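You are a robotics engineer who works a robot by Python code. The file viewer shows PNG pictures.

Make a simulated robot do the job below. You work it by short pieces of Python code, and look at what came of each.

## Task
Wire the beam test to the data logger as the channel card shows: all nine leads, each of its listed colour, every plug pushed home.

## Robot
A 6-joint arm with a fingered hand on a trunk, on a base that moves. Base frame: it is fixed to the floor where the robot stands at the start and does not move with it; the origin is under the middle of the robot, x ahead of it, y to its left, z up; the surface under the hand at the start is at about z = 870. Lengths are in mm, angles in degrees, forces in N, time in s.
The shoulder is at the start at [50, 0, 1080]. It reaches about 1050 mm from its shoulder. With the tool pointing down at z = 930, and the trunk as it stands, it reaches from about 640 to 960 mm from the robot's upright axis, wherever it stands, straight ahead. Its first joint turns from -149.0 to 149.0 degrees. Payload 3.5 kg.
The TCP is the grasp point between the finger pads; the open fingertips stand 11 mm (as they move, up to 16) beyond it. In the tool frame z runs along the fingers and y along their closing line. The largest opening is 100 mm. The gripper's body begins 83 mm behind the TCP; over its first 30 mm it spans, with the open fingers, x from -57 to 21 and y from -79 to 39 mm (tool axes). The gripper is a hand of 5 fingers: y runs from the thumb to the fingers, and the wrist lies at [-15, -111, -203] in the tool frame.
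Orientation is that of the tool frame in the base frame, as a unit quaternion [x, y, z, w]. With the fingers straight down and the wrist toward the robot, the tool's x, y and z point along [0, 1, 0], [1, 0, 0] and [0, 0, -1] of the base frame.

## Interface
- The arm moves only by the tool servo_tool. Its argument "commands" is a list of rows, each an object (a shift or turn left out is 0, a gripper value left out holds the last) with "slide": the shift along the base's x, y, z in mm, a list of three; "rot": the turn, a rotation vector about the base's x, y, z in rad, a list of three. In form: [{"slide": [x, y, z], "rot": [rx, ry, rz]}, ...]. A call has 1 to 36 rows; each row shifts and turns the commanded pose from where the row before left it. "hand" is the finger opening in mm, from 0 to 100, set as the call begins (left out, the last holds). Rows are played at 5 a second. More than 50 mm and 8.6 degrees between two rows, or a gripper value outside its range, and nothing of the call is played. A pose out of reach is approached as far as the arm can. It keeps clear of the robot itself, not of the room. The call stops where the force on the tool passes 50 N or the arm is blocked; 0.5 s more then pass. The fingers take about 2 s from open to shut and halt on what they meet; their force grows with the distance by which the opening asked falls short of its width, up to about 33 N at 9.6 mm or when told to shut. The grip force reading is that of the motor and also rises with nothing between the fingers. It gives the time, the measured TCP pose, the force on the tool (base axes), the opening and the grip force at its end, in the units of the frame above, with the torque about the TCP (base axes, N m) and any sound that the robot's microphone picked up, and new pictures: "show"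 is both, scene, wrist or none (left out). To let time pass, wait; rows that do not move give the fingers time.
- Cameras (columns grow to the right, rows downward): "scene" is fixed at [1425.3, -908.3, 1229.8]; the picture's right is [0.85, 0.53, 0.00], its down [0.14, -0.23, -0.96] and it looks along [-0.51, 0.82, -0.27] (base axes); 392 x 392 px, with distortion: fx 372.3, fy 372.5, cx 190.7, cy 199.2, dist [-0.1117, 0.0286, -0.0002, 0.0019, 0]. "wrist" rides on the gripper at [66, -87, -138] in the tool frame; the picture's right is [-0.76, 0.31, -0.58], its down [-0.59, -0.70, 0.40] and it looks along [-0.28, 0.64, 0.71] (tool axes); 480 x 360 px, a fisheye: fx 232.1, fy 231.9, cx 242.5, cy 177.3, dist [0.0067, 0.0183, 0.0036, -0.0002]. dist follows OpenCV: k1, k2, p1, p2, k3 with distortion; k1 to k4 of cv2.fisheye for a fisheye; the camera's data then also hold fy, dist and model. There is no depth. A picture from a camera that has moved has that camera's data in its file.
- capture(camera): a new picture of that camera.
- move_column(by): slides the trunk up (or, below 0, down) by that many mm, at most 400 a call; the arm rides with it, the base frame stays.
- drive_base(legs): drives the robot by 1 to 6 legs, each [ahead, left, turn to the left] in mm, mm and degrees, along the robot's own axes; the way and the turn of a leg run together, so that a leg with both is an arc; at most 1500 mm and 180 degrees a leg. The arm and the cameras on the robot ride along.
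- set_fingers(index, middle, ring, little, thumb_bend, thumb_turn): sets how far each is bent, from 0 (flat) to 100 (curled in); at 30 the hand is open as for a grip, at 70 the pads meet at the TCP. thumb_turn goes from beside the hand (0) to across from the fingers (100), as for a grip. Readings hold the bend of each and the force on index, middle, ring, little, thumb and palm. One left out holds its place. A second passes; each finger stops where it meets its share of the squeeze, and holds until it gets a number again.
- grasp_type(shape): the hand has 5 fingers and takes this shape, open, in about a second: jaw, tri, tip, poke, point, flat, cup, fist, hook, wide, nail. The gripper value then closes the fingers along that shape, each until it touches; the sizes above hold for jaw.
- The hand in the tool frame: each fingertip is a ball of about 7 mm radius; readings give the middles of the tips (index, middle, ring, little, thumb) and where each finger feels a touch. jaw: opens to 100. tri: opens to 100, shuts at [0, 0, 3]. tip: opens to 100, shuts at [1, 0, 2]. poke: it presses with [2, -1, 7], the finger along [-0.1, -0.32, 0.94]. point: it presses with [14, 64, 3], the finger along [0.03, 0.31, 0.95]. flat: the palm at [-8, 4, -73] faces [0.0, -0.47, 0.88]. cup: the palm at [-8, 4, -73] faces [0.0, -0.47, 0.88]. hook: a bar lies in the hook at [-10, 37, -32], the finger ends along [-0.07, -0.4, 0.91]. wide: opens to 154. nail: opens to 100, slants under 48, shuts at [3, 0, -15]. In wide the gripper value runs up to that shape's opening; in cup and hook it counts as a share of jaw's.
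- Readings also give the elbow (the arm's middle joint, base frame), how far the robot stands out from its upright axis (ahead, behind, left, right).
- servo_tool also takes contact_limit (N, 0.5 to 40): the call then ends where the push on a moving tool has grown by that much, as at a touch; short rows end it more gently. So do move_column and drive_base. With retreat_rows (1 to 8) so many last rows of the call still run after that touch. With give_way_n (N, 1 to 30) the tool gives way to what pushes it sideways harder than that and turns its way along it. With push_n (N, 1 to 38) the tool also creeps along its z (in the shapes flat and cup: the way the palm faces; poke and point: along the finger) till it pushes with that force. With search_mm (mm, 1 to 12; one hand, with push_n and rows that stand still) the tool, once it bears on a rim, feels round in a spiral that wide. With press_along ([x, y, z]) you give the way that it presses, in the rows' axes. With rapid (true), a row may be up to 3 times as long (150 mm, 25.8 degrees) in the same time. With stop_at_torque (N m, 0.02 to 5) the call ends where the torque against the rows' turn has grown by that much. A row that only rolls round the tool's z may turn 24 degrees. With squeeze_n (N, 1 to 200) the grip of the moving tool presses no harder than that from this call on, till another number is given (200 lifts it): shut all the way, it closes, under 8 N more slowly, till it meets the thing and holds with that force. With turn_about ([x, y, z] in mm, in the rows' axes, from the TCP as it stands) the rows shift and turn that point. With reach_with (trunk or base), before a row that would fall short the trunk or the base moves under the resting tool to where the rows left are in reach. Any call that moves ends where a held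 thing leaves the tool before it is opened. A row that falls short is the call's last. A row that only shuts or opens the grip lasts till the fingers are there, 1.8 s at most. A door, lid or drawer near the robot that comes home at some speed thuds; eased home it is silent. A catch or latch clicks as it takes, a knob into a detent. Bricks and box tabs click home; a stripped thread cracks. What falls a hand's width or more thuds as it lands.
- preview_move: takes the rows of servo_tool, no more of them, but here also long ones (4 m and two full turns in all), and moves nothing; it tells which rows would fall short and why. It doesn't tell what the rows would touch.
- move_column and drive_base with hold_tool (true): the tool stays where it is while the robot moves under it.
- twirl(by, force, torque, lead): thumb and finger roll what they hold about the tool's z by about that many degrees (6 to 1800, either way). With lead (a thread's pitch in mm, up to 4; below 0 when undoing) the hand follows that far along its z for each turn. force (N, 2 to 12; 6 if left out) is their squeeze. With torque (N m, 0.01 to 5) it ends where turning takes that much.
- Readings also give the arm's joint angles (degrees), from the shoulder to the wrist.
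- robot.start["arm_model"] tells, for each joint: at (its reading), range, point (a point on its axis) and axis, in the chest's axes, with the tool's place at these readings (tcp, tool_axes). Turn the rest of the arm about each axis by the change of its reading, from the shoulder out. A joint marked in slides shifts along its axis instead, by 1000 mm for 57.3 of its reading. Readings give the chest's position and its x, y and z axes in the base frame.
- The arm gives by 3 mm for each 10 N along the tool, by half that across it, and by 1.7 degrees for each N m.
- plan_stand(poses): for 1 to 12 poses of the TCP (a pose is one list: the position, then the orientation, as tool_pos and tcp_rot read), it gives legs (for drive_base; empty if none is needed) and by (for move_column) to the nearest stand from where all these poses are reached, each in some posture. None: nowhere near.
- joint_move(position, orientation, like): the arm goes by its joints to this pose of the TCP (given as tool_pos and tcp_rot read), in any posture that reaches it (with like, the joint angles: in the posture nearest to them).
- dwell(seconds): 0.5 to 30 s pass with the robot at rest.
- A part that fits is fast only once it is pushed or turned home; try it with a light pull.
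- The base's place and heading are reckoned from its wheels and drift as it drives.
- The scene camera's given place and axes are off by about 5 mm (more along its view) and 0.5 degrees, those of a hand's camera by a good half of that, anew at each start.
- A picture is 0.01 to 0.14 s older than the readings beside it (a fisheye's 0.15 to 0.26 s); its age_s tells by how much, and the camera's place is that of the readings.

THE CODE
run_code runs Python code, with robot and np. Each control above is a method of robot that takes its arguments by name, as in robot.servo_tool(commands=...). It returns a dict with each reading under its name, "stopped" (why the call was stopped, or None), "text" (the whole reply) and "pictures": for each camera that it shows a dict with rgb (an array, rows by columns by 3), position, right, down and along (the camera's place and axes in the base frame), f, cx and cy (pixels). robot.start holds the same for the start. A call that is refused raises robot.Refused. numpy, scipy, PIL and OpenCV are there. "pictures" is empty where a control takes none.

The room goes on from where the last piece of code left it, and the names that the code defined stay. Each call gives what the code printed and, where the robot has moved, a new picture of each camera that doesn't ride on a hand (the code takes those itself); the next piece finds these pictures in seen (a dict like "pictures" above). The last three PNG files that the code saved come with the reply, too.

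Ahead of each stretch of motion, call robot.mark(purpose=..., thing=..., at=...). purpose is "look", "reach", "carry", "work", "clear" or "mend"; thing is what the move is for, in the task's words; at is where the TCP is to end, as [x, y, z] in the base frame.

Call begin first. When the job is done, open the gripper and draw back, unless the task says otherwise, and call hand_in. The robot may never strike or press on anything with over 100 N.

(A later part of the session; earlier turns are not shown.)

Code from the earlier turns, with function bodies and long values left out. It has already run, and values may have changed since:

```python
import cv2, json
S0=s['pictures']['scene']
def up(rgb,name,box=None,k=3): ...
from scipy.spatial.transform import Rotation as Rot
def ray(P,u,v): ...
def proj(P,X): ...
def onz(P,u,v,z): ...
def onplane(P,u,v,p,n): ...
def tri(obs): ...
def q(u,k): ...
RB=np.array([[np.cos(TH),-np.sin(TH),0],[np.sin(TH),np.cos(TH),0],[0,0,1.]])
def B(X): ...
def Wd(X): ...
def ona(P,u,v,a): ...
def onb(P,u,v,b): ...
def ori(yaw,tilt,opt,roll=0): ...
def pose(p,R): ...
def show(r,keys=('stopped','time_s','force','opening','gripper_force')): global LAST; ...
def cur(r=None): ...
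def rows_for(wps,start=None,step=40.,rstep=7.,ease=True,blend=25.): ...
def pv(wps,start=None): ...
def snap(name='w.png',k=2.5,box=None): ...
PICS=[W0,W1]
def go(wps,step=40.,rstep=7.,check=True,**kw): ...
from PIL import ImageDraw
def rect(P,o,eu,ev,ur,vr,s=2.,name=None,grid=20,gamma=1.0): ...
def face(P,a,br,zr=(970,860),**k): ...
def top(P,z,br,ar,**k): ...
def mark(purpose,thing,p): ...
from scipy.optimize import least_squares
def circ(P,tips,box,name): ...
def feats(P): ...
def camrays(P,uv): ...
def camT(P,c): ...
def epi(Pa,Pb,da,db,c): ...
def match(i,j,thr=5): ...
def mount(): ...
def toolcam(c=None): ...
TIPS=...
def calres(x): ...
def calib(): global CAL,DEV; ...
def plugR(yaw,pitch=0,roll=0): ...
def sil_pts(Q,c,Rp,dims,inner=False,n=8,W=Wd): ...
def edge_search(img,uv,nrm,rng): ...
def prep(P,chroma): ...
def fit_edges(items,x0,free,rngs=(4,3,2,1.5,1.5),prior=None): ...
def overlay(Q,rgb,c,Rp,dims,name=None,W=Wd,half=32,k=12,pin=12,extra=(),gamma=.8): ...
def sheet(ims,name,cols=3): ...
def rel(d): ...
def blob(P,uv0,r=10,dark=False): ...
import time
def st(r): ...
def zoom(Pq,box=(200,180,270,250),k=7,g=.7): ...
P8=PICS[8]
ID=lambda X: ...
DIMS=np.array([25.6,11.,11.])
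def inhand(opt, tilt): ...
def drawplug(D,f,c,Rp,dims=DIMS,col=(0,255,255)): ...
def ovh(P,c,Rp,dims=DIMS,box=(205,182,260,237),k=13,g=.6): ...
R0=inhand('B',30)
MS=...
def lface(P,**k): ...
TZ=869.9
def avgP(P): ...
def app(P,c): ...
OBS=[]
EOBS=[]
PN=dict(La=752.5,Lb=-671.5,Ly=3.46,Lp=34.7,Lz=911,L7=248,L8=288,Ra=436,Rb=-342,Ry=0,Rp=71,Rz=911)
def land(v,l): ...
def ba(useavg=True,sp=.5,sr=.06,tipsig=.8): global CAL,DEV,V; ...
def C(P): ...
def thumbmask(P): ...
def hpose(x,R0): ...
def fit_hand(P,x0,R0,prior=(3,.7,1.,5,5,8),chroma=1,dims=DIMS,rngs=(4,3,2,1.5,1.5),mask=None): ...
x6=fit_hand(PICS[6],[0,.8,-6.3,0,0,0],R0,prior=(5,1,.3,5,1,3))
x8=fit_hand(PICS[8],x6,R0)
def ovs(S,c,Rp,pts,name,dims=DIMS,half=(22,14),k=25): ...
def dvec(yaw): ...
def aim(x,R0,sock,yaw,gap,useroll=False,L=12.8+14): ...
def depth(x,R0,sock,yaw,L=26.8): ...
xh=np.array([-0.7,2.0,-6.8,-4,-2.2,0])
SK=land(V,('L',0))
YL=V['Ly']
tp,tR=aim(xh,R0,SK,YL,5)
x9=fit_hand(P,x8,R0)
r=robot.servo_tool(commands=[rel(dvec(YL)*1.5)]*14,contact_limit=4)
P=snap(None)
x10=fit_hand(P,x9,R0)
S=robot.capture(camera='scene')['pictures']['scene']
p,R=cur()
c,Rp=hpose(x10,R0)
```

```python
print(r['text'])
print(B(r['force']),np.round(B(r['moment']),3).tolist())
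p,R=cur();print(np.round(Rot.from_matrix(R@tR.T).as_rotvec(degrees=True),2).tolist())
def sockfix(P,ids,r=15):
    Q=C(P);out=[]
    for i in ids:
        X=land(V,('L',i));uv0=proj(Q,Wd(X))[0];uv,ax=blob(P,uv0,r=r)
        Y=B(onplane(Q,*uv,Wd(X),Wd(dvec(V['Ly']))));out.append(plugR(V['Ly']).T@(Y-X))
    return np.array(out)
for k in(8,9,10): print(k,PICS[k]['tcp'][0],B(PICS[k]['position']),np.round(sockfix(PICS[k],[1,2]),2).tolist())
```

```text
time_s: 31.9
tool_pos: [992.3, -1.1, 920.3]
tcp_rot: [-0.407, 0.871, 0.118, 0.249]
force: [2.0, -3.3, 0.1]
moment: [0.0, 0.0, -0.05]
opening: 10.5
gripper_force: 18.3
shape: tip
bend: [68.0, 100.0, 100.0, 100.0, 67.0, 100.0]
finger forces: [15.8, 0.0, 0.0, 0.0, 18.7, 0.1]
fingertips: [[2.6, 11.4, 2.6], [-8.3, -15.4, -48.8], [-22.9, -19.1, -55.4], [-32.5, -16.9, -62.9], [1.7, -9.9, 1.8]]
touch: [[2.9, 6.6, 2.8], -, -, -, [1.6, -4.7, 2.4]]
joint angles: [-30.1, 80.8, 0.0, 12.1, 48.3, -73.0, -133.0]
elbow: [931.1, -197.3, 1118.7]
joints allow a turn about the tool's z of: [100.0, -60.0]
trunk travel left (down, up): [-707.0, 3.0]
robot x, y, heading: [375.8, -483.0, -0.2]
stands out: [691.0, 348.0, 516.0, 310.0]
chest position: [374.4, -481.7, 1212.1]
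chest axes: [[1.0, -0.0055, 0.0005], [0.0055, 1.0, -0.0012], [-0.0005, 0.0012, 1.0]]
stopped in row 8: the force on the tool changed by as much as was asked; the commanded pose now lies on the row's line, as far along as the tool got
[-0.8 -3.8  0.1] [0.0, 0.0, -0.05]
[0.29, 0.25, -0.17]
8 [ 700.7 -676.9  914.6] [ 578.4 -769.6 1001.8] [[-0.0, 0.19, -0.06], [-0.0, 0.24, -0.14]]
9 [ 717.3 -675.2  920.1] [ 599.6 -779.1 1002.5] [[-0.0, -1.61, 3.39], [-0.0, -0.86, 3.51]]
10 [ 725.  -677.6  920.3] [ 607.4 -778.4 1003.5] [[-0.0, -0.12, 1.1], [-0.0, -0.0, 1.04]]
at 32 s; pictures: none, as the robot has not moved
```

```python
eL=dvec(YL+90)
r=robot.servo_tool(commands=[rel(dvec(YL)*.5-eL*1.0)]+[rel(dvec(YL)*1.5)]*10,contact_limit=12);show(r);st(r);print(depth(xh,R0,SK,YL),B(r['force']),r['moment']);print(r['text'][-300:])
def snap(name='w.png',k=2.5,box=None):
    time.sleep(.45)
    P=robot.capture(camera='wrist')['pictures']['wrist'];P['tcp']=cur();P['tips']=LAST['fingertips'];PICS.append(P)
    if name: up(P['rgb'],name,box,k)
    print('pic',len(PICS)-1);return P
P=snap(None);x11=fit_hand(P,x10,R0);ovh(P,*hpose(x11,R0)).save('a.png');print(np.round(sockfix(P,[1,2]),2).tolist(),depth(x11,R0,SK,YL))
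S=robot.capture(camera='scene')['pictures']['scene']
p,R=cur();c,Rp=hpose(x11,R0);ovs(S,p+R@c,R@Rp,[land(V,('L',i)) for i in range(3)],'b.png')
```

```text
tcp(bench) [ 733.6 -676.3  921.8] {'stopped': "stopped in row 10: the force on the tool changed by as much as was asked; the commanded pose now lies on the row's line, as far along as the tool got", 'time_s': 34.4, 'force': [-1.1, -0.7, -0.1], 'opening': 5.3, 'gripper_force': 19.6}
34.4 open 5.3 [18.9, 0.0, 0.0, 0.0, 19.3, 0.0] [1.2, 9.7, 1.6] [1.7, -9.9, 1.8] [[1.0, 7.6, 1.5], None, None, None, [0.9, -4.6, 1.9]] [-1.1, -0.7, -0.1] None
[12.1 -0.9  2.2] [-1.3  0.2 -0.1] [-0.03, 0.0, -0.04]
522.0, 310.0]
chest position: [374.3, -481.4, 1212.1]
chest axes: [[1.0, -0.0053, 0.0007], [0.0053, 1.0, -0.0014], [-0.0007, 0.0014, 1.0]]
heard: snap
stopped in row 10: the force on the tool changed by as much as was asked; the commanded pose now lies on the row's line, as far along as the tool got
pic 11
plug fwd,left,up,yaw,pitch,roll [-1.2  1.9 -6.1  0.7 -0.8  4.7] tip [25.6  2.3 -6.5] rms 0.28
[[-0.0, -0.59, 1.86], [-0.0, -0.32, 1.93]] [11.5  1.2  3.5]
at 34 s; pictures: scene, a.png, b.png
```

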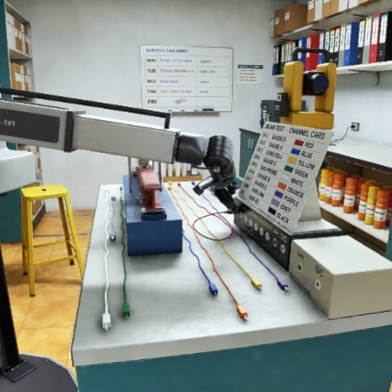

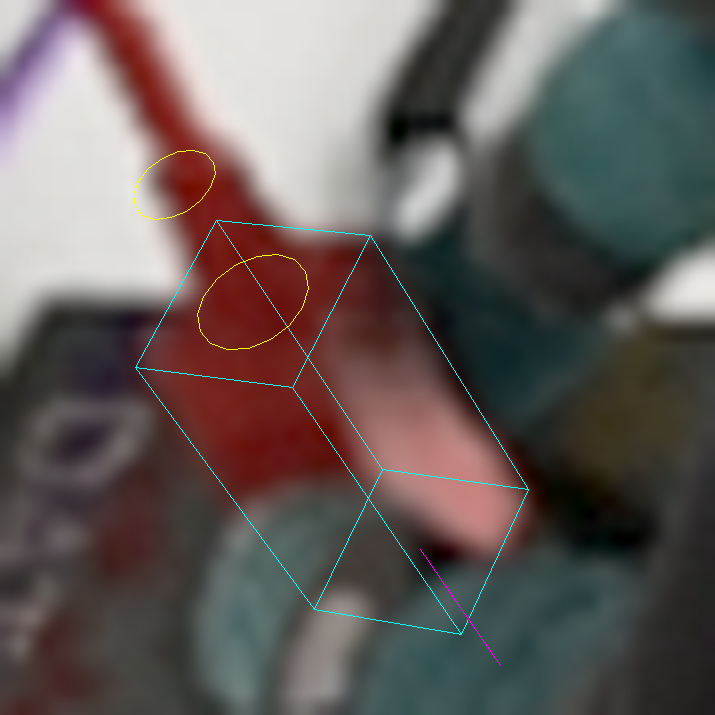

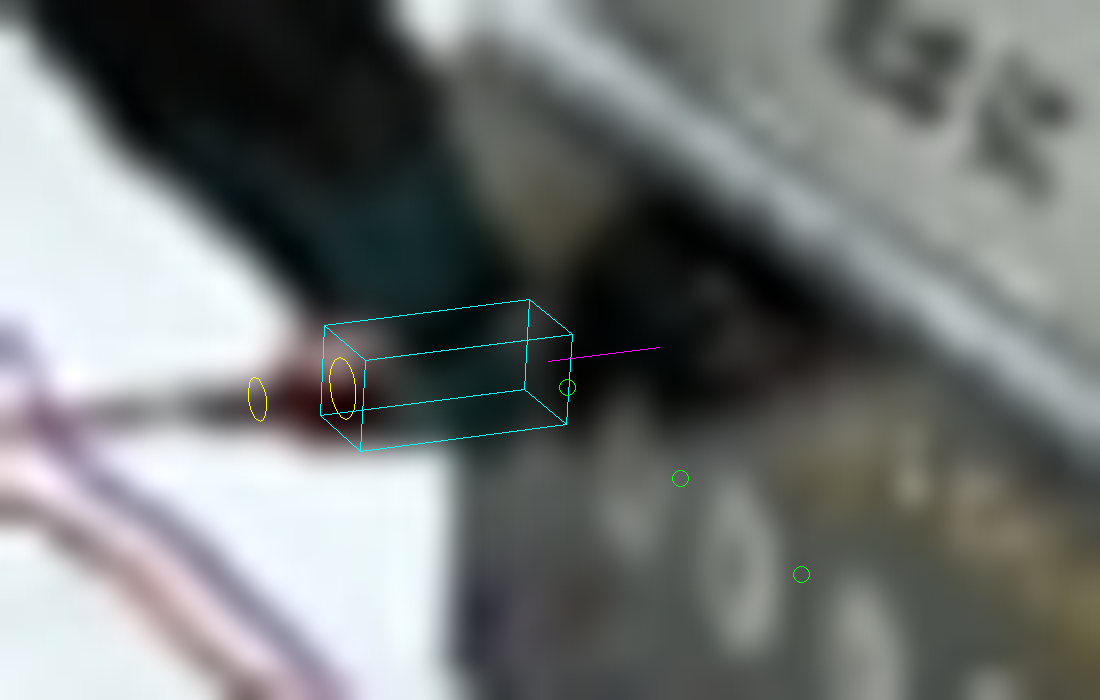

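```python
def sshift(Sa,Sb,box):
    a=cv2.cvtColor(Sa['rgb'],cv2.COLOR_RGB2GRAY).astype(np.float32)[box[1]:box[3],box[0]:box[2]];b=cv2.cvtColor(Sb['rgb'],cv2.COLOR_RGB2GRAY).astype(np.float32)[box[1]:box[3],box[0]:box[2]]
    M=np.eye(2,3,dtype=np.float32);cc,M=cv2.findTransformECC(a,b,M,cv2.MOTION_TRANSLATION,(3,100,1e-6),None,1);return np.round(M[:,2],2).tolist(),round(cc,3)
print('card',sshift(S0,S,(270,125,325,200)),'logger R',sshift(S0,S,(262,228,292,262)),'hub',sshift(S0,S,(295,245,340,300)))
r=robot.servo_tool(commands=[rel(-dvec(YL)*.8)]*5,contact_limit=3);show(r);st(r);print(B(r['force']));print(r['text'][-250:])
```

```text
card ([0.009999999776482582, -0.009999999776482582], 0.998) logger R ([-0.05999999865889549, 0.0], 0.979) hub ([-0.03999999910593033, -0.009999999776482582], 0.998)
tcp(bench) [ 732.  -674.9  919.7] {'stopped': "stopped in row 5: the force on the tool changed by as much as was asked; the commanded pose now lies on the row's line, as far along as the tool got", 'time_s': 35.9, 'force': [1.0, 0.6, 0.3], 'opening': 6.7, 'gripper_force': 10.7}
35.9 open 6.7 [10.2, 0.0, 0.0, 0.0, 10.7, 0.0] [1.0, 11.1, 3.0] [-1.3, -11.4, 2.2] [[0.3, 6.1, 2.1], None, None, None, [-0.6, -5.2, 3.3]] [1.0, 0.6, 0.3] None
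[ 1.1 -0.2  0.3]
 -481.3, 1212.1]
chest axes: [[1.0, -0.0054, 0.0005], [0.0054, 1.0, -0.0016], [-0.0005, 0.0016, 1.0]]
stopped in row 5: the force on the tool changed by as much as was asked; the commanded pose now lies on the row's line, as far along as the tool got
at 36 s; pictures: scene
```

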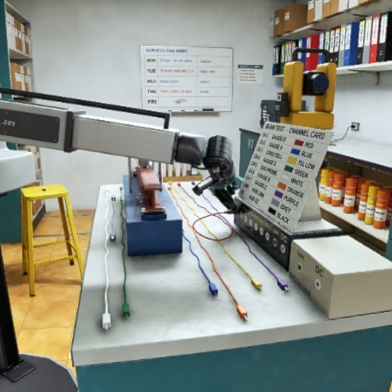

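```python
p,R=cur()
mark('clear','red plug in CH 1',p+[-8,0,45])
r=robot.servo_tool(commands=[rel([0,0,0])],hand=24);st(r);show(r)
r=go([(p+[-8,0,45],R)],step=25)
P=snap()
def seatfit(P,sock,yaw,chroma=1,dims=DIMS,name='a.png',x0=(0,0,0,0,0,0),mask=None):
    Q=C(P);Rs=plugR(yaw)
    f=lambda x:(sock+Rs@np.array([x[0]-dims[0]/2,x[1],x[2]]),Rs@plugR(x[3],x[4],x[5]),dims)
    x,e=fit_edges([(Q,prep(P,chroma),f,Wd,mask)],x0,range(6),prior=np.array([10,1,1,1,1,10]))
    print('seat: front face ahead of socket, left, up, ypr',x,round(e,2))
    I=overlay(Q,P['rgb'],*f(x),pin=0,extra=[sock],gamma=.6)
    if name:I.save(name)
    return x,I
x,I=seatfit(P,SK,YL);print(np.round(sockfix(P,[1,2],r=12),2).tolist())
```

```text
37.6 open 28.9 [0.1, 0.0, 0.0, 0.0, 0.0, 0.0] [0.7, 18.3, 2.7] [-0.2, -20.7, 3.0] None [0.3, -0.4, -0.1] None
tcp(bench) [ 731.6 -674.8  920. ] {'stopped': None, 'time_s': 37.6, 'force': [0.3, -0.4, -0.1], 'opening': 28.9, 'gripper_force': 0.0}
tcp(bench) [ 723.2 -675.8  966.3] {'stopped': None, 'time_s': 38.9, 'force': [-0.1, 0.0, -0.5], 'opening': 29.0, 'gripper_force': 0.0}
pic 12
seat: front face ahead of socket, left, up, ypr [-1.5  0.1  2.6  1.   0.3 -6.5] 0.45
[[0.0, 0.12, 2.57], [0.0, 0.25, 2.25]]
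at 39 s; pictures: scene, w.png, a.png
```

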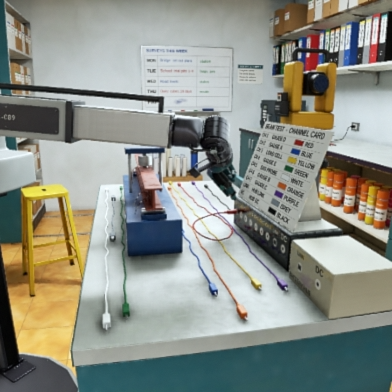

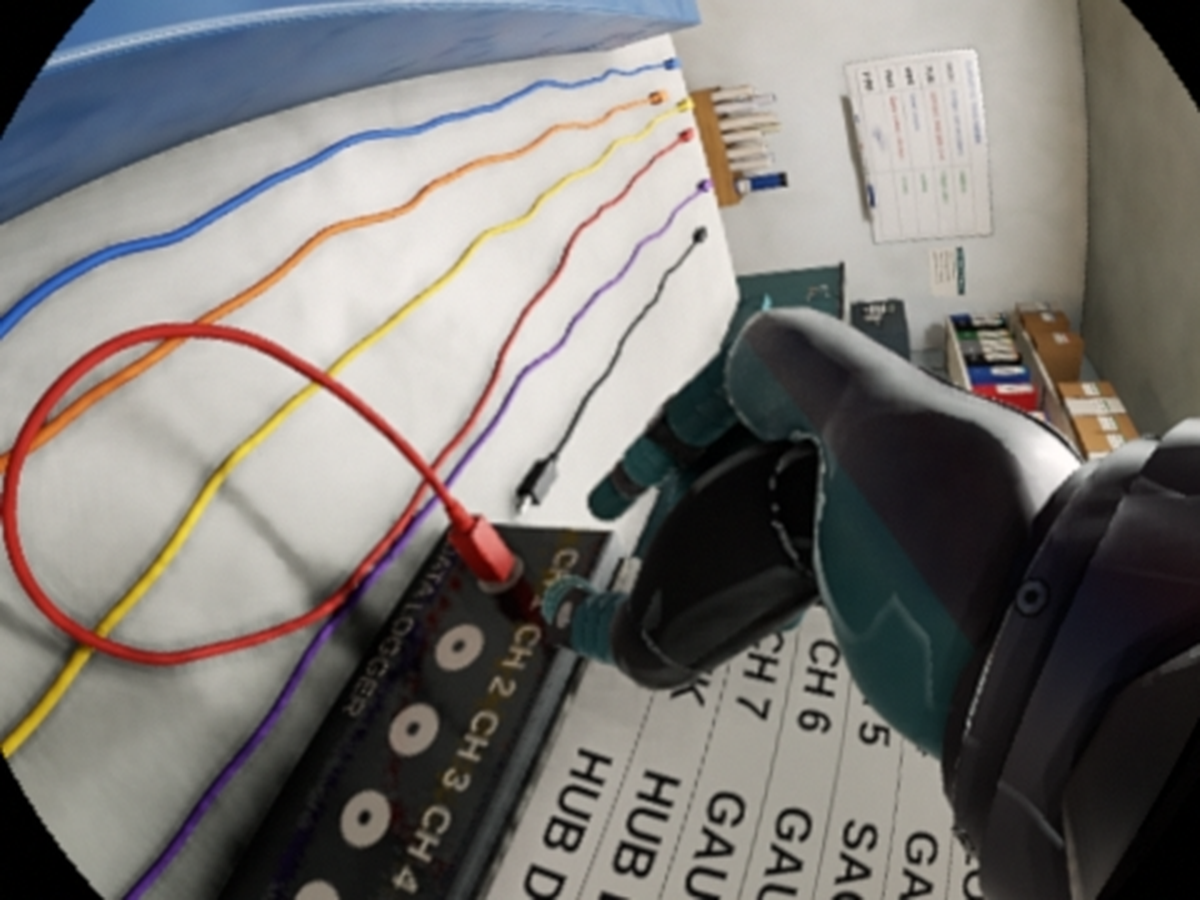

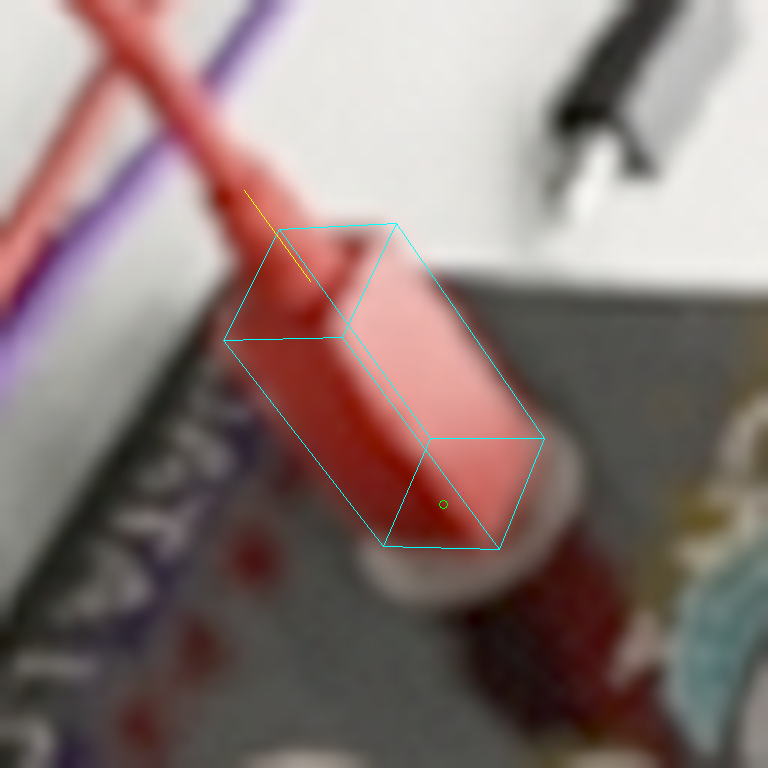

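```python
def addsock(k,ids,kind='L',r=None):
    P=PICS[k];Q=C(P)
    for i in ids:
        X=land(V,(kind,i));uv0=proj(Q,Wd(X))[0];rr=r or int(12*232/np.linalg.norm(Wd(X)-Q['position'])*1.0)+1
        if not(rr<uv0[0]<479-rr and rr<uv0[1]<359-rr): continue
        try:
            uv,ax=blob(P,uv0,r=rr);uv,ax=blob(P,uv,r=rr)
        except Exception as e: print('skip',k,i);continue
        OBS.append((k,(kind,i),uv,.25));print(k,kind,i,uv-uv0,ax)
for k in(10,11,12): addsock(k,[1,2,3])
LOOSE={1:1.,2:1.,3:1.,4:1.,5:1.5,6:.7,7:.8,8:2.,9:3.}
def ba(sp=.6,sr=.07,tipsig=.8,quiet=False):
    global CAL,DEV,V
    keys=list(PN);ids=sorted({o[0] for o in OBS}|{m[0] for m in MS}|{m[1] for m in MS});base={i:avgP(PICS[i]) for i in ids}
    sps=np.array([LOOSE.get(i,sp) for i in ids])[:,None]
    def res(x):
        c=x[:6];v=dict(zip(keys,x[6:6+len(keys)]));d=x[6+len(keys):].reshape(-1,6)
        e=[c[:3]/3,c[3:]/0.3,(d[:,:3]/sps).ravel(),(d[:,3:]/(sr*sps/sp)).ravel(),(x[6:6+len(keys)]-np.array([PN[k] for k in keys]))/30]
        Qs={i:app(app(base[i],d[n]),c) for n,i in enumerate(ids)}
        for t,uv in TIPS: e.append((proj(toolcam(c),t)[0]-uv)/tipsig)
        for k,l,uv,s in OBS:
            r=(proj(Qs[k],Wd(land(v,l)))[0]-uv)/s; e.append(np.sign(r)*np.sqrt(4*np.log1p(r*r/4)))
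        y=np.radians(v['Ly']);nn=np.array([np.cos(y),np.sin(y),0])
        for k,uv in EOBS:
            Q=Qs[k];dd=B(camrays(Q,uv)@np.stack([Q['right'],Q['down'],Q['along']]));o=B(Q['position'])
            t=(np.array([v['La'],v['Lb'],0])-o)@nn/(dd@nn);e.append((o[2]+t*dd[:,2]-TZ)/2.)
        for i,j,A,Bb in MS:
            r=epi(Qs[i],Qs[j],A,Bb,np.zeros(6))/0.4; e.append(np.sign(r)*np.sqrt(2*np.log1p(r*r/2)))
        return np.concatenate(e)
    s=least_squares(res,np.r_[CAL,[V.get(k,PN[k]) for k in keys],np.concatenate([DEV.get(i,np.zeros(6)) for i in ids])],max_nfev=15);x=s.x
    sd=np.sqrt(np.diag(np.linalg.pinv(s.jac.T@s.jac)))
    CAL=x[:6];V=dict(zip(keys,x[6:6+len(keys)]));DEV=dict(zip(ids,x[6+len(keys):].reshape(-1,6)))
    print('cost',round(s.cost,1),'cal',np.round(CAL,2).tolist(),np.round(sd[:6],2).tolist());print({k:round(float(v),2) for k,v in V.items()})
    if not quiet:
        print([np.round(proj(toolcam(),t)[0]-uv,1).tolist() for t,uv in TIPS])
        for i in ids: print(i,np.round(DEV[i],2).tolist())
MS+=[m for m in [match(*ij,thr=3) for ij in[(7,12),(10,12),(11,12)]] if m is not None and len(m[2])>=8]
MT,MR=mount();ba()
def CD(k): return app(app(avgP(PICS[k]),DEV[k]),CAL)
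# seated plug in the tool frame, from picture 11
Q=CD(11);Rc=np.stack([Q['right'],Q['down'],Q['along']],1);T=toolcam();Rm=np.stack([T['right'],T['down'],T['along']],1)
Rt=Rc@Rm.T;pt=Q['position']-Rt@T['position'];Rt=RB.T@Rt;pt=B(pt);SK=land(V,('L',0));YL=V['Ly']
print('true centre',R0.T@Rt.T@(SK-dvec(YL)*13.5-pt),'axis',np.degrees(R0.T@Rt.T@dvec(YL)))
fit_hand(PICS[11],x11,R0);fit_hand(PICS[6],x6,R0);
```

```text
10 L 1 [1.1 0.4] [19.2 24.3]
10 L 2 [1.2 0.4] [22.5 26.2]
11 L 1 [1.8 1. ] [19.6 25. ]
11 L 2 [2.  1.1] [22.9 27.1]
12 L 1 [2.2 0.4] [15.5 21.4]
12 L 2 [2.  0.5] [17.2 22.3]
12 L 3 [1.6 0.6] [18.4 23.4]
7 12 70 19 0.96
10 12 251 201 0.23
11 12 270 224 0.3
cost 442.7 cal [1.68, 0.3, -2.44, -0.62, -0.35, 0.23] [0.41, 0.53, 0.51, 0.14, 0.1, 0.09]
{'La': 749.44, 'Lb': -671.79, 'Ly': 3.02, 'Lp': 34.48, 'Lz': 912.74, 'L7': 246.26, 'L8': 285.91, 'Ra': 434.91, 'Rb': -341.24, 'Ry': -0.49, 'Rp': 71.53, 'Rz': 914.33, 'bluea': 586.47, 'blueb': -1031.06, 'purplea': 725.45, 'purpleb': -1040.94, 'orangea': 614.85, 'orangeb': -1116.77, 'reda': 690.34, 'redb': -1111.2}
[[-0.9, 0.6], [-0.9, -0.2], [0.5, -0.1], [1.0, 0.7]]
1 [0.75, 0.56, 0.34, -0.04, 0.07, 0.07]
2 [-0.21, -1.54, -0.11, 0.0, 0.01, -0.08]
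3 [0.05, 0.56, 0.11, 0.06, 0.0, -0.09]
4 [0.6, 0.9, 0.22, -0.02, 0.08, 0.03]
5 [-0.67, -1.08, -0.96, 0.03, 0.01, -0.0]
6 [0.3, -0.77, -0.07, 0.0, -0.02, -0.0]
7 [0.4, 0.51, -0.05, 0.11, -0.01, 0.08]
8 [-0.22, -0.14, -0.69, -0.06, 0.34, -0.18]
10 [0.09, 0.32, 0.33, 0.02, -0.01, -0.01]
11 [-0.29, -0.61, 0.07, -0.07, -0.03, 0.02]
12 [-0.29, -0.04, -0.33, -0.02, -0.04, -0.0]
true centre [ 3.4  2.9 -8.5] axis [57.1 -4.3 -1.8]
plug fwd,left,up,yaw,pitch,roll [-1.   1.8 -6.2  0.8 -0.7  7.1] tip [25.8  2.2 -6.5] rms 0.25
plug fwd,left,up,yaw,pitch,roll [ 0.2  2.6 -6.4 -2.  -2.6  0.7] tip [27.   1.7 -7.6] rms 0.19
at 39 s; pictures: none, as the robot has not moved
```

```python
EST=[cur()[0].copy(),cur()[1].copy()]
def rd(r): return B(r['tool_pos']), RB.T@Rot.from_quat(r['tcp_rot']).as_matrix()
def cur(r=None): return (EST[0].copy(),EST[1].copy()) if r is None else rd(r)
def servo(rows,**kw):
    r=robot.servo_tool(commands=rows,**kw);p,R=rd(r)
    if not r['stopped'] and 'push_n' not in kw and 'give_way_n' not in kw and 'turn_about' not in kw:
        pp=EST[0]+B(np.sum([w.get('slide',[0,0,0]) for w in rows],0));RR=EST[1]
        for w in rows: RR=Rot.from_rotvec(B(w.get('rot',[0,0,0]))).as_matrix()@RR
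        if np.linalg.norm(pp-p)<3.5: p=.55*pp+.45*p
        if Rot.from_matrix(RR@R.T).magnitude()<.02: R=Rot.from_matrix(np.array([RR,R])).mean().as_matrix()
    EST[:]=[p,R];global LAST;LAST=r;return r
def show(r):
    global LAST
    LAST=r;t=r['text'];heard=[l for l in t.split('\n') if l.startswith('heard')]
    print('t',r['time_s'],'tcp',B(r['tool_pos']),'F',B(r['force']),'open',r['opening'],'ff',r['finger forces'],heard,'STOP: '+r['stopped'][:90] if r['stopped'] else '')
def sync(r): EST[:]=rd(r);show(r)
def go(wps,step=40.,rstep=7.,check=True,tail=[],**kw):
    rows=rows_for(wps,step=step,rstep=rstep)+tail
    for i in range(0,len(rows),36):
        ch=rows[i:i+36]
        if check:
            p=robot.preview_move(commands=ch)
            if not p['text'].startswith('every row is in reach'): raise RuntimeError(p['text'])
        r=servo(ch,**kw)
        if r['stopped']: break
    show(r);return r
def snap(name='w.png',k=2.5,box=None):
    time.sleep(.45)
    P=robot.capture(camera='wrist')['pictures']['wrist'];P['tcp']=rd(LAST);P['tips']=LAST['fingertips'];P['touch']=LAST.get('touch');PICS.append(P);P['id']=len(PICS)-1
    if name: up(P['rgb'],name,box,k)
    print('pic',len(PICS)-1);return P
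def tablefit(P,a,b,yaw,chroma=1,dims=None,name='a.png',rngs=(5,3,2,1.5,1.5)):
    dims=np.array([25.4,11,11.]) if dims is None else dims
    Q=C(P);f=lambda x:(np.array([x[0],x[1],TZ+dims[2]/2]),plugR(x[2]),dims)
    x,e=fit_edges([(Q,prep(P,chroma),f,Wd,thumbmask(P))],[a,b,yaw],range(3),rngs=rngs);print('plug on bench',x,round(e,2))
    I=overlay(Q,P['rgb'],*f(x),pin=14)
    if name: I.save(name)
    return x
mark('reach','blue lead, logger-end plug',[586,-1031,882])
r=go([([715,-720,985],ori(-5,30,'B')),([620,-980,985],ori(-75,30,'B')),([585.5,-1031,915],ori(-90,30,'B'))])
P=snap();xb=tablefit(P,586.5,-1031,-90)
```

```text
t 42.4 tcp [  586.1 -1031.2   914.2] F [-0.3 -0.   0.1] open 29.0 ff [0.0, 0.1, 0.0, 0.0, 0.1, 0.1] [] 
pic 13
plug on bench [  582.3 -1028.8   -88.4] 0.39
at 42 s; pictures: scene, w.png, a.png
```

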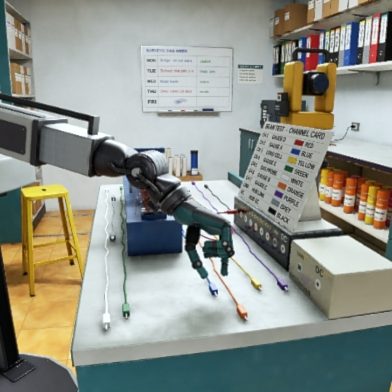

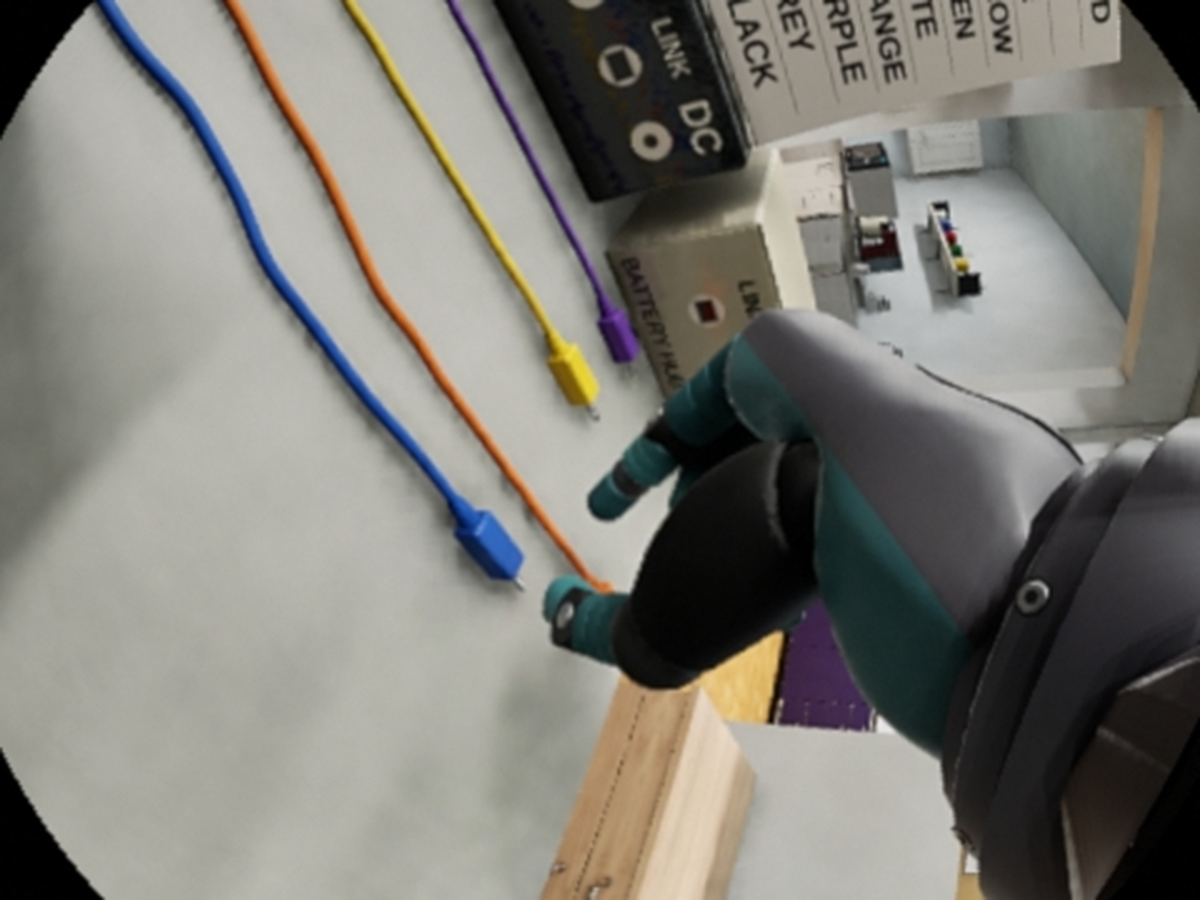

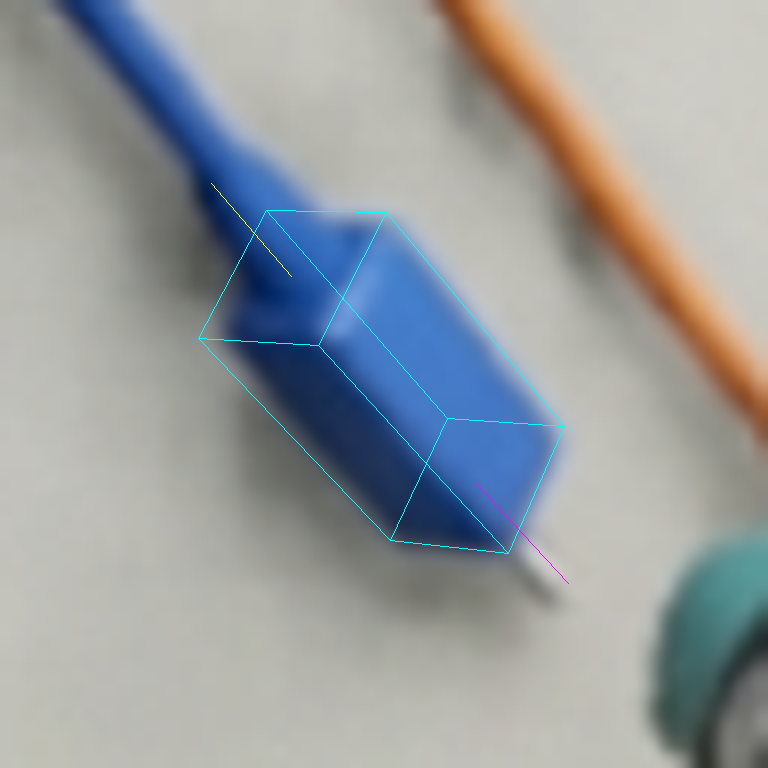

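```python
r=robot.dwell(seconds=.5);show(r)
Pa=P;P=snap(None);xb=tablefit(P,586.5,-1031,-90)
print(sshift(Pa,P,(170,190,215,245)),B(Pa['position']),B(P['position']))
print(np.round(sockfix(P,[8],r=10),2).tolist())
tablefit(P,725.4,-1041,-90,name=None);tablefit(P,675.4,-1027,-88,name=None);
```

```text
t 42.9 tcp [  586.  -1031.3   914.2] F [-0.1  0.1 -0.1] open 29.0 ff [0.1, 0.0, 0.1, 0.1, 0.0, 0.0] [] 
pic 14
plug on bench [  586.3 -1030.6   -89.3] 0.32
([2.6500000953674316, -2.8399999141693115], 0.99) [ 498.9 -905.4 1000.1] [ 498.9 -905.4 1000.1]
[[-0.0, -1.86, 0.34]]
plug on bench [  725.4 -1041.4   -91.5] 0.14
plug on bench [  675.1 -1027.1   -88.1] 0.3
at 43 s; pictures: scene, a.png
```

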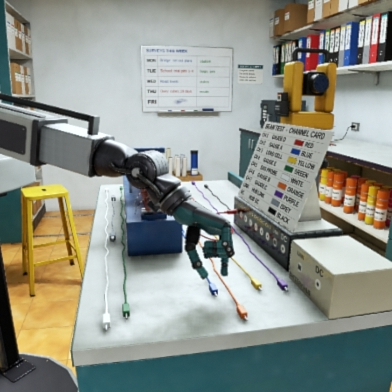

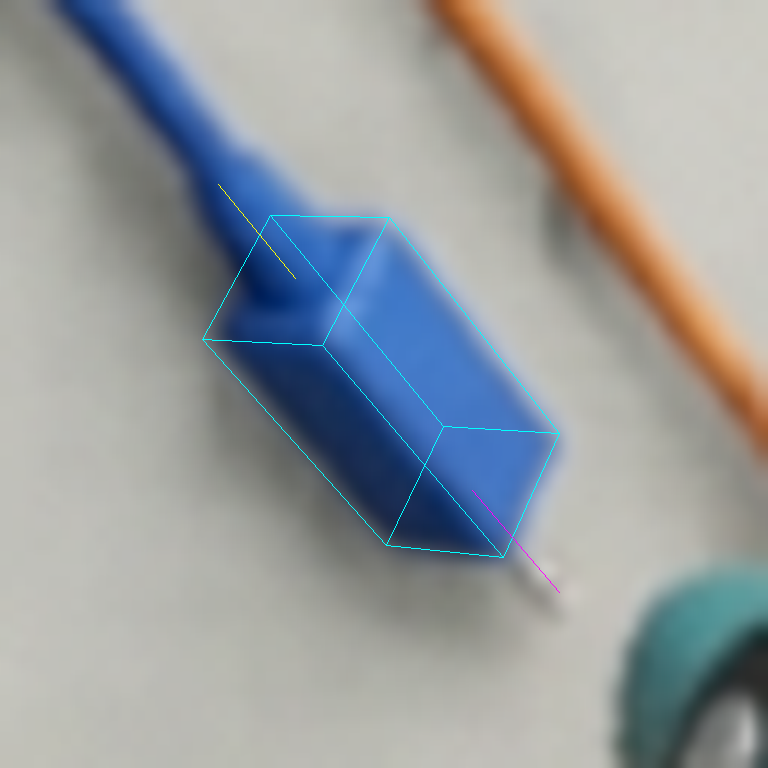

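```python
LOOSE.update({2:2.5,3:2.5,5:3.,8:3.,9:3.,12:2.5,7:1.,13:4})
addsock(14,[8]);
for n,c0_ in dict(blue=(586.3,-1030.6),purple=(725.4,-1041)).items():
    x=tablefit(PICS[14],*c0_,-90,name=None);OBS.append((14,('P',n),proj(C(PICS[14]),Wd([x[0],x[1],TZ+5.5]))[0],.4))
MS+=[m for m in [match(*ij,thr=3) for ij in[(6,14),(4,14)]] if m is not None and len(m[2])>=8]
MT,MR=mount();ba(quiet=True)
Z0=rel([0,0,0]);REST=[Z0,Z0]
def pick(x,opt,tilt,zt=883.3,roll=0,back=0.):
    d=dvec(x[2]);lf=dvec(x[2]+90);ysg=1 if opt=='B' else -1
    tg=np.array([x[0],x[1],zt])-d*back-lf*ysg*0.8
    r=go([(tg,ori(x[2],tilt,opt,roll))],step=16)
    r=servo([Z0]*3,hand=0,squeeze_n=20,push_n=2,press_along=[0,0,-1]);show(r);print(r['fingertips'][0],r['fingertips'][4],r.get('touch'))
    return r
r=pick(xb,'B',30)
P=snap(None);xg=fit_hand(P,[0,1.5,-6.3,0,0,0],R0,prior=(5,1,.5,3,1,3),dims=np.array([25.4,10.5,10.5]));ovh(P,*hpose(xg,R0)).save('a.png')
```

```text
14 L 8 [0.8 1.3] [15.  16.6]
plug on bench [  586.3 -1030.6   -89.3] 0.32
plug on bench [  725.4 -1041.4   -91.5] 0.14
6 14 101 77 0.33
4 14 87 61 0.28
cost 510.2 cal [1.63, -0.04, -2.97, -0.7, -0.35, 0.19] [0.44, 0.55, 0.48, 0.15, 0.11, 0.09]
{'La': 748.87, 'Lb': -672.35, 'Ly': 3.01, 'Lp': 34.48, 'Lz': 913.1, 'L7': 246.34, 'L8': 286.08, 'Ra': 435.68, 'Rb': -339.61, 'Ry': -0.46, 'Rp': 71.9, 'Rz': 913.11, 'bluea': 586.32, 'blueb': -1030.69, 'purplea': 724.92, 'purpleb': -1040.68, 'orangea': 614.56, 'orangeb': -1116.39, 'reda': 689.91, 'redb': -1110.85}
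t 44.0 tcp [  585.8 -1032.4   883. ] F [-0.2  0.8  0.1] open 29.0 ff [0.0, 0.0, 0.0, 0.0, 0.0, 0.0] [] 
t 46.9 tcp [  586.  -1031.1   882.1] F [ 0.7 -1.5  2.1] open 11.4 ff [17.8, 0.1, 0.1, 0.0, 18.2, 0.1] [] 
[1.8, 13.6, 2.6] [0.6, -6.6, 2.0] [[2.2, 10.4, 2.7], None, None, None, [0.4, -1.6, 2.1]]
pic 15
plug fwd,left,up,yaw,pitch,roll [-1.8  3.6 -6.1  1.8 -0.  -0.1] tip [24.8  4.5 -6.1] rms 0.44
at 47 s; pictures: scene, a.png
```

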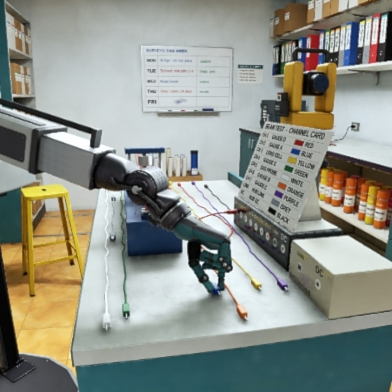

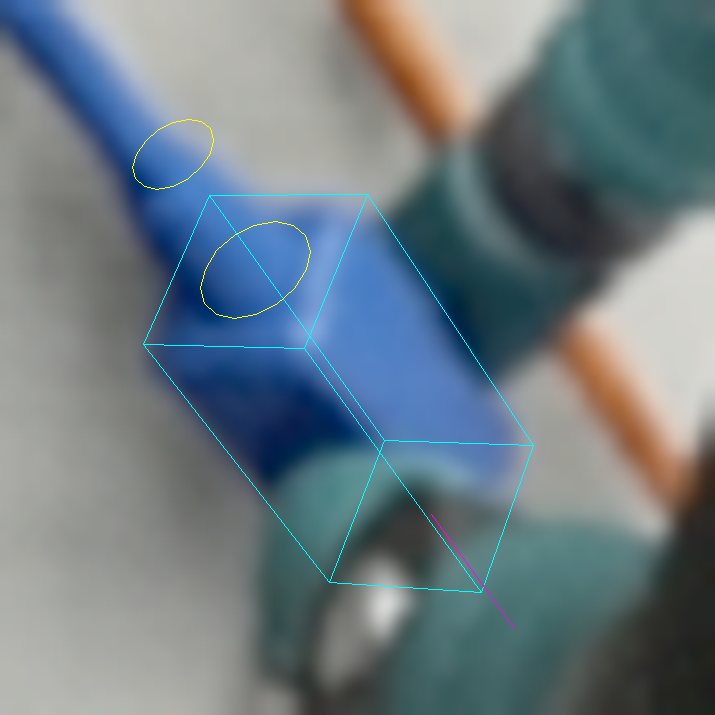

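```python
YL=3.1;SK0=np.array([746.8,-672.5,914.2])
def LS(i): 
    s=34.45*i if i<7 else (246.0 if i==7 else 285.8)
    return SK0-dvec(YL+90)*s
HD=np.array([25.4,10.4,10.4])
def lateral(P,opt):
    t=P['touch'];sg=1 if opt=='B' else -1
    tm=(P['tips'][0][1]+P['tips'][4][1])/2+.7
    if t and t[0] and t[4]: tm=.6*tm+.4*(t[0][1]+t[4][1])/2
    return sg*tm
def held(P,opt,tilt,xprev,chroma=1,dims=None,name='a.png',prior=(3,.6,.8,3.5,2.5,6),mask=None):
    dims=HD if dims is None else dims;R0=inhand(opt,tilt)
    x0=np.array(xprev,float);x0[1]=lateral(P,opt);x0[3:]=0
    best=None
    x=fit_hand(P,x0,R0,prior=prior,chroma=chroma,dims=dims,mask=mask)
    if name: ovh(P,*hpose(x,R0),dims=dims).save(name)
    return x
xg=np.array([0,2,-6.4,0,0,0])
tp,tR=aim(xg,R0,LS(1),YL,12)
mark('carry','blue lead to logger CH 2',tp)
r=go([([590,-1022,925],ori(-88,30,'B')),([645,-900,992],ori(-55,30,'B')),([698,-735,965],ori(-3,30,'B')),(tp,tR)],tail=REST)
P=snap();xh=held(P,'B',30,xg);print(P['tips'][0],P['tips'][4],P['touch']);print(np.round(sockfix(P,[2,3]),2).tolist())
```

```text
t 50.7 tcp [ 710.2 -710.5  920.4] F [ 0.1  0.7 -0.8] open 9.3 ff [17.5, 0.0, 0.0, 0.0, 17.4, 0.1] [] 
pic 16
plug fwd,left,up,yaw,pitch,roll [-3.3  3.7 -6.7 -1.1 -0.1  1.5] tip [23.4  3.2 -6.7] rms 0.3
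[1.8, 13.6, 2.6] [2.1, -7.4, 2.4] [[2.4, 9.4, 3.4], None, None, None, [2.4, -2.2, 2.5]]
[[0.0, 0.68, 0.56], [-0.0, 0.63, 0.5]]
at 51 s; pictures: scene, w.png, a.png
```

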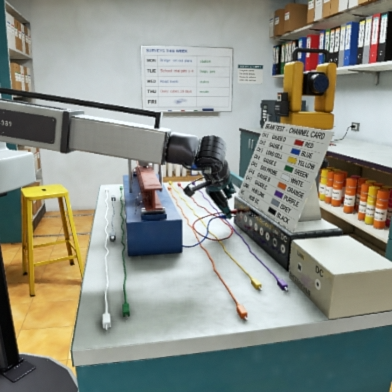

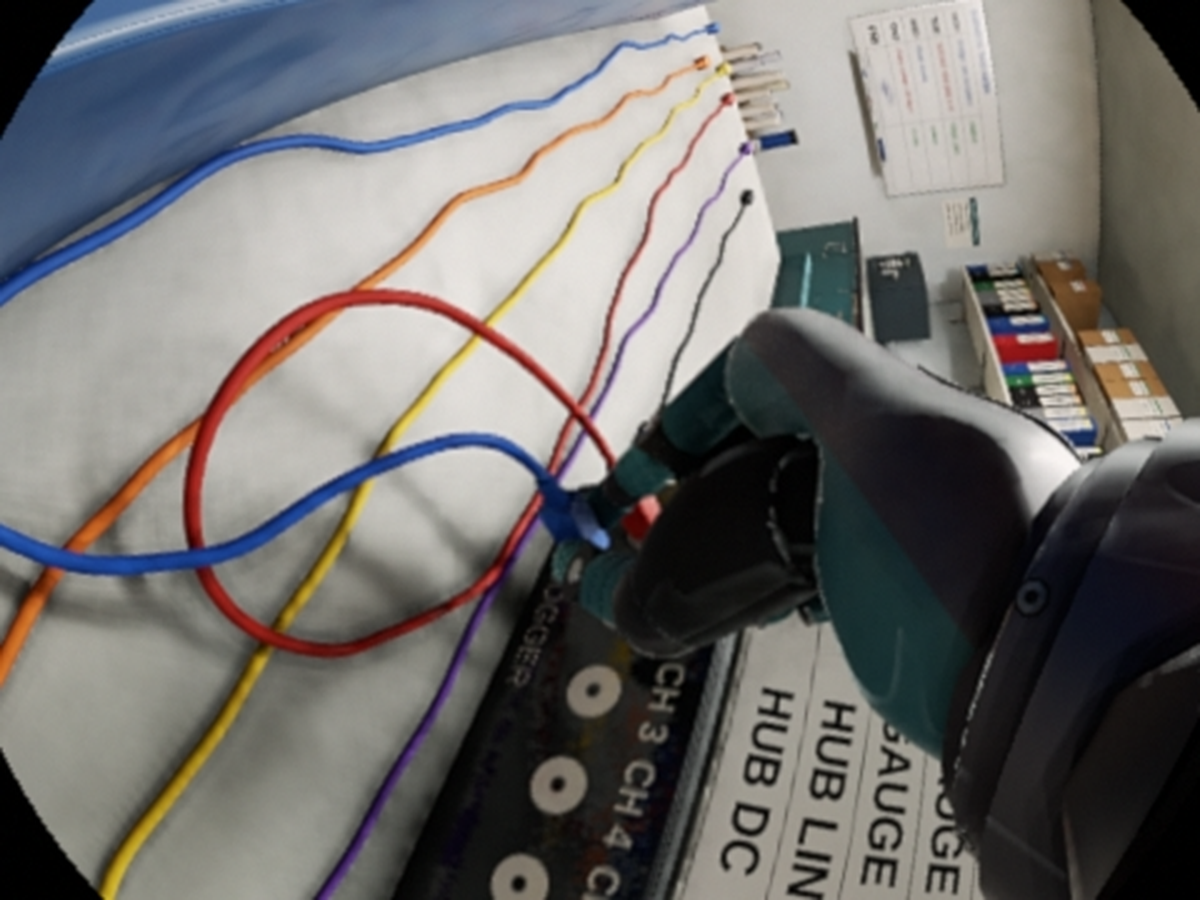

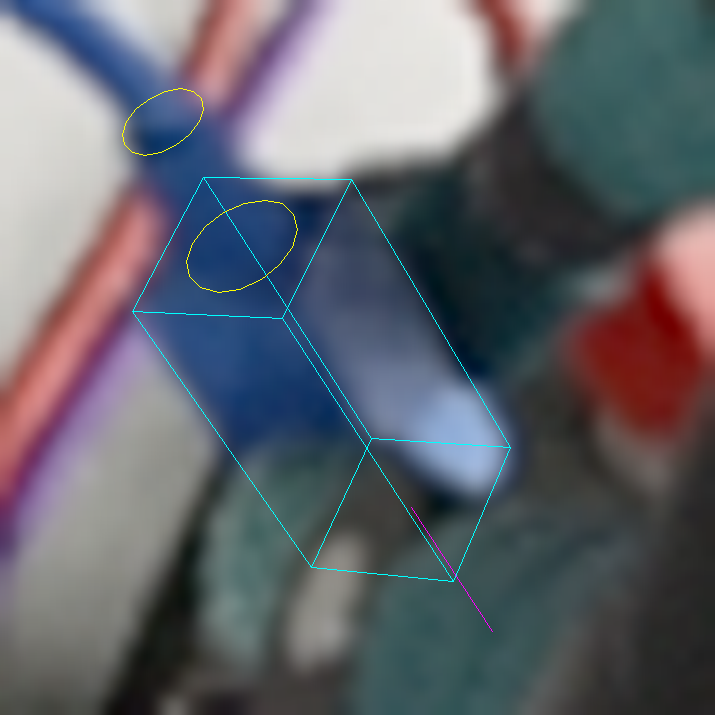

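```python
def heard(r): return [l for l in r['text'].split('\n') if l.startswith('heard')]
def insert(xh,R0,SK,yaw,useroll=False,L=26.8,pin=14,lim1=5,lim2=13,d1=5.5,auto=True):
    d=dvec(yaw);tp,tR=aim(xh,R0,SK,yaw,3,useroll,L)
    rows=rows_for([(tp,tR)],step=5,rstep=2,ease=False)+[rel(d*1.4)]*int(round((3+d1)/1.4))
    r=servo(rows,contact_limit=lim1);show(r);dp=depth(xh,R0,SK,yaw,L);F=plugR(yaw).T@B(r['force']);print('depth',dp,'F',F)
    if not auto: return r
    if r['stopped'] and not(dp[0]>3.5 or (dp[0]>1 and np.hypot(F[1],F[2])>2*abs(F[0]))): print('NOT IN');return r
    return home(xh,R0,SK,yaw,L,pin,lim2)
def home(xh,R0,SK,yaw,L=26.8,pin=14,lim2=13):
    d=dvec(yaw);dp=depth(xh,R0,SK,yaw,L);F=plugR(yaw).T@B(LAST['force'])
    lat=np.clip(np.array([0,F[1],F[2]])*.28,-1.5,1.5)*(np.hypot(F[1],F[2])>1.5)
    n=int(np.ceil((pin+6.5-dp[0])/1.5))
    r=servo([rel(d*1.0+plugR(yaw)@lat)]+[rel(d*1.5)]*n,contact_limit=lim2);show(r);print('depth',depth(xh,R0,SK,yaw,L),'F',plugR(yaw).T@B(r['force']))
    return r
SK=LS(1)+[0,.3,.2]
mark('work','blue plug into logger CH 2',aim(xh,R0,SK,YL,-14)[0])
r=insert(xh,R0,SK,YL)
P=snap(None);x2=held(P,'B',30,xh);print(depth(x2,R0,SK,YL),np.round(sockfix(P,[2,3]),2).tolist())
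```

```text
t 52.8 tcp [ 724.9 -711.5  920.4] F [-3.4 -0.4  0.2] open 11.5 ff [18.7, 0.1, 0.0, 0.0, 18.2, 0.2] [] STOP: stopped in row 8: the force on the tool changed by as much as was asked; the commanded pos
depth [-0.6 -0.1 -0.7] F [-3.4 -0.2  0.2]
NOT IN
pic 17
plug fwd,left,up,yaw,pitch,roll [-3.1  3.8 -6.6  0.   0.5 -0.6] tip [23.6  3.8 -6.4] rms 0.22
[-0.4  0.6 -0.4] [[0.0, -0.27, -0.07], [-0.0, -0.14, -0.05]]
at 53 s; pictures: scene, a.png
```

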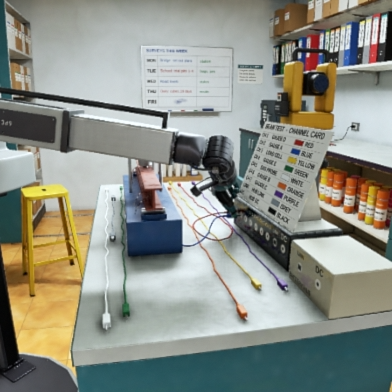

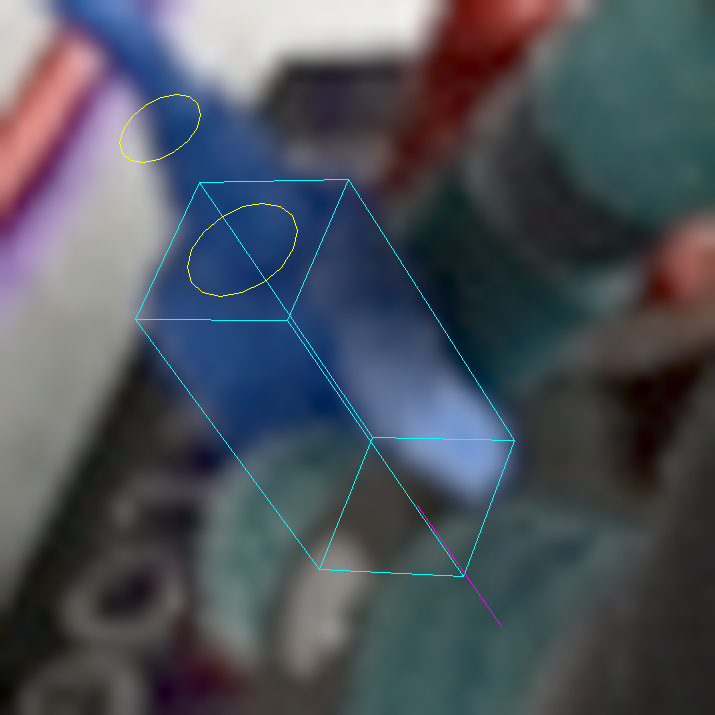

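```python
def toolpose(P):
    Q=C(P);Rc=np.stack([Q['right'],Q['down'],Q['along']],1);T=toolcam();Rm=np.stack([T['right'],T['down'],T['along']],1)
    Rt=Rc@Rm.T;return B(Q['position']-Rt@T['position']),RB.T@Rt
def sockapp(P,ids,pos,yaw,r=15):
    Q=C(P);out=[]
    for i in ids:
        X=pos(i);uv0=proj(Q,Wd(X))[0];uv,ax=blob(P,uv0,r=r)
        out.append(B(onplane(Q,*uv,Wd(X),Wd(dvec(yaw))))-X)
    return np.mean(out,0)
ims=[]
for k,i,xp in[(10,0,x10),(11,0,x11),(16,1,xh),(17,1,xh)]:
    Pk=PICS[k];Pk.setdefault('touch',None)
    x=held(Pk,'B',30,[xp[0],0,-6.4,0,0,0],name=None);ims.append(ovh(Pk,*hpose(x,R0),dims=HD,k=12))
    off=sockapp(Pk,[i+1,i+2],LS,YL);p,R=toolpose(Pk);c,Rp=hpose(x,R0)
    print(k,'off',plugR(YL).T@off,'tip',plugR(YL).T@(p+R@(c+Rp[:,0]*26.8)-LS(i)-off),'centre',plugR(YL).T@(p+R@c-LS(i)-off),'tcp',plugR(YL).T@(p-LS(i)-off))
sheet(ims,'a.png',2)
S=robot.capture(camera='scene')['pictures']['scene']
p,R=cur();c,Rp=hpose(x2,R0);ovs(S,p+R@c,R@Rp,[LS(i) for i in range(4)],'b.png')
```

```text
plug fwd,left,up,yaw,pitch,roll [-1.8  1.2 -6.5  1.1  0.2 -0.9] tip [24.9  1.7 -6.4] rms 0.4
10 off [-0.  -0.5  0. ] tip [2.9 0.8 0.9] centre [-23.8  -1.6  -0.1] tcp [-22.2  -2.7   6.4]
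plug fwd,left,up,yaw,pitch,roll [-2.1  0.7 -5.   0.9  0.6  0.3] tip [24.6  1.1 -4.7] rms 0.36
11 off [-0.  -0.9  0.9] tip [10.7  1.1  2.5] centre [-15.9  -1.3   1.3] tcp [-13.9  -1.9   6.4]
plug fwd,left,up,yaw,pitch,roll [-3.4  3.7 -6.6 -1.  -0.1  1.4] tip [23.3  3.2 -6.7] rms 0.24
16 off [-0.   0.2  0.5] tip [-15.9   1.9  -1.2] centre [-42.7   2.3  -1.1] tcp [-39.2  -1.3   5.5]
plug fwd,left,up,yaw,pitch,roll [-3.2  3.7 -6.5  0.   0.4 -0.6] tip [23.5  3.7 -6.3] rms 0.22
17 off [ 0.  -0.8  0.1] tip [-1.1  1.4 -0.1] centre [-27.9   1.   -0.2] tcp [-24.6  -2.7   6.2]
at 53 s; pictures: a.png, b.png
```

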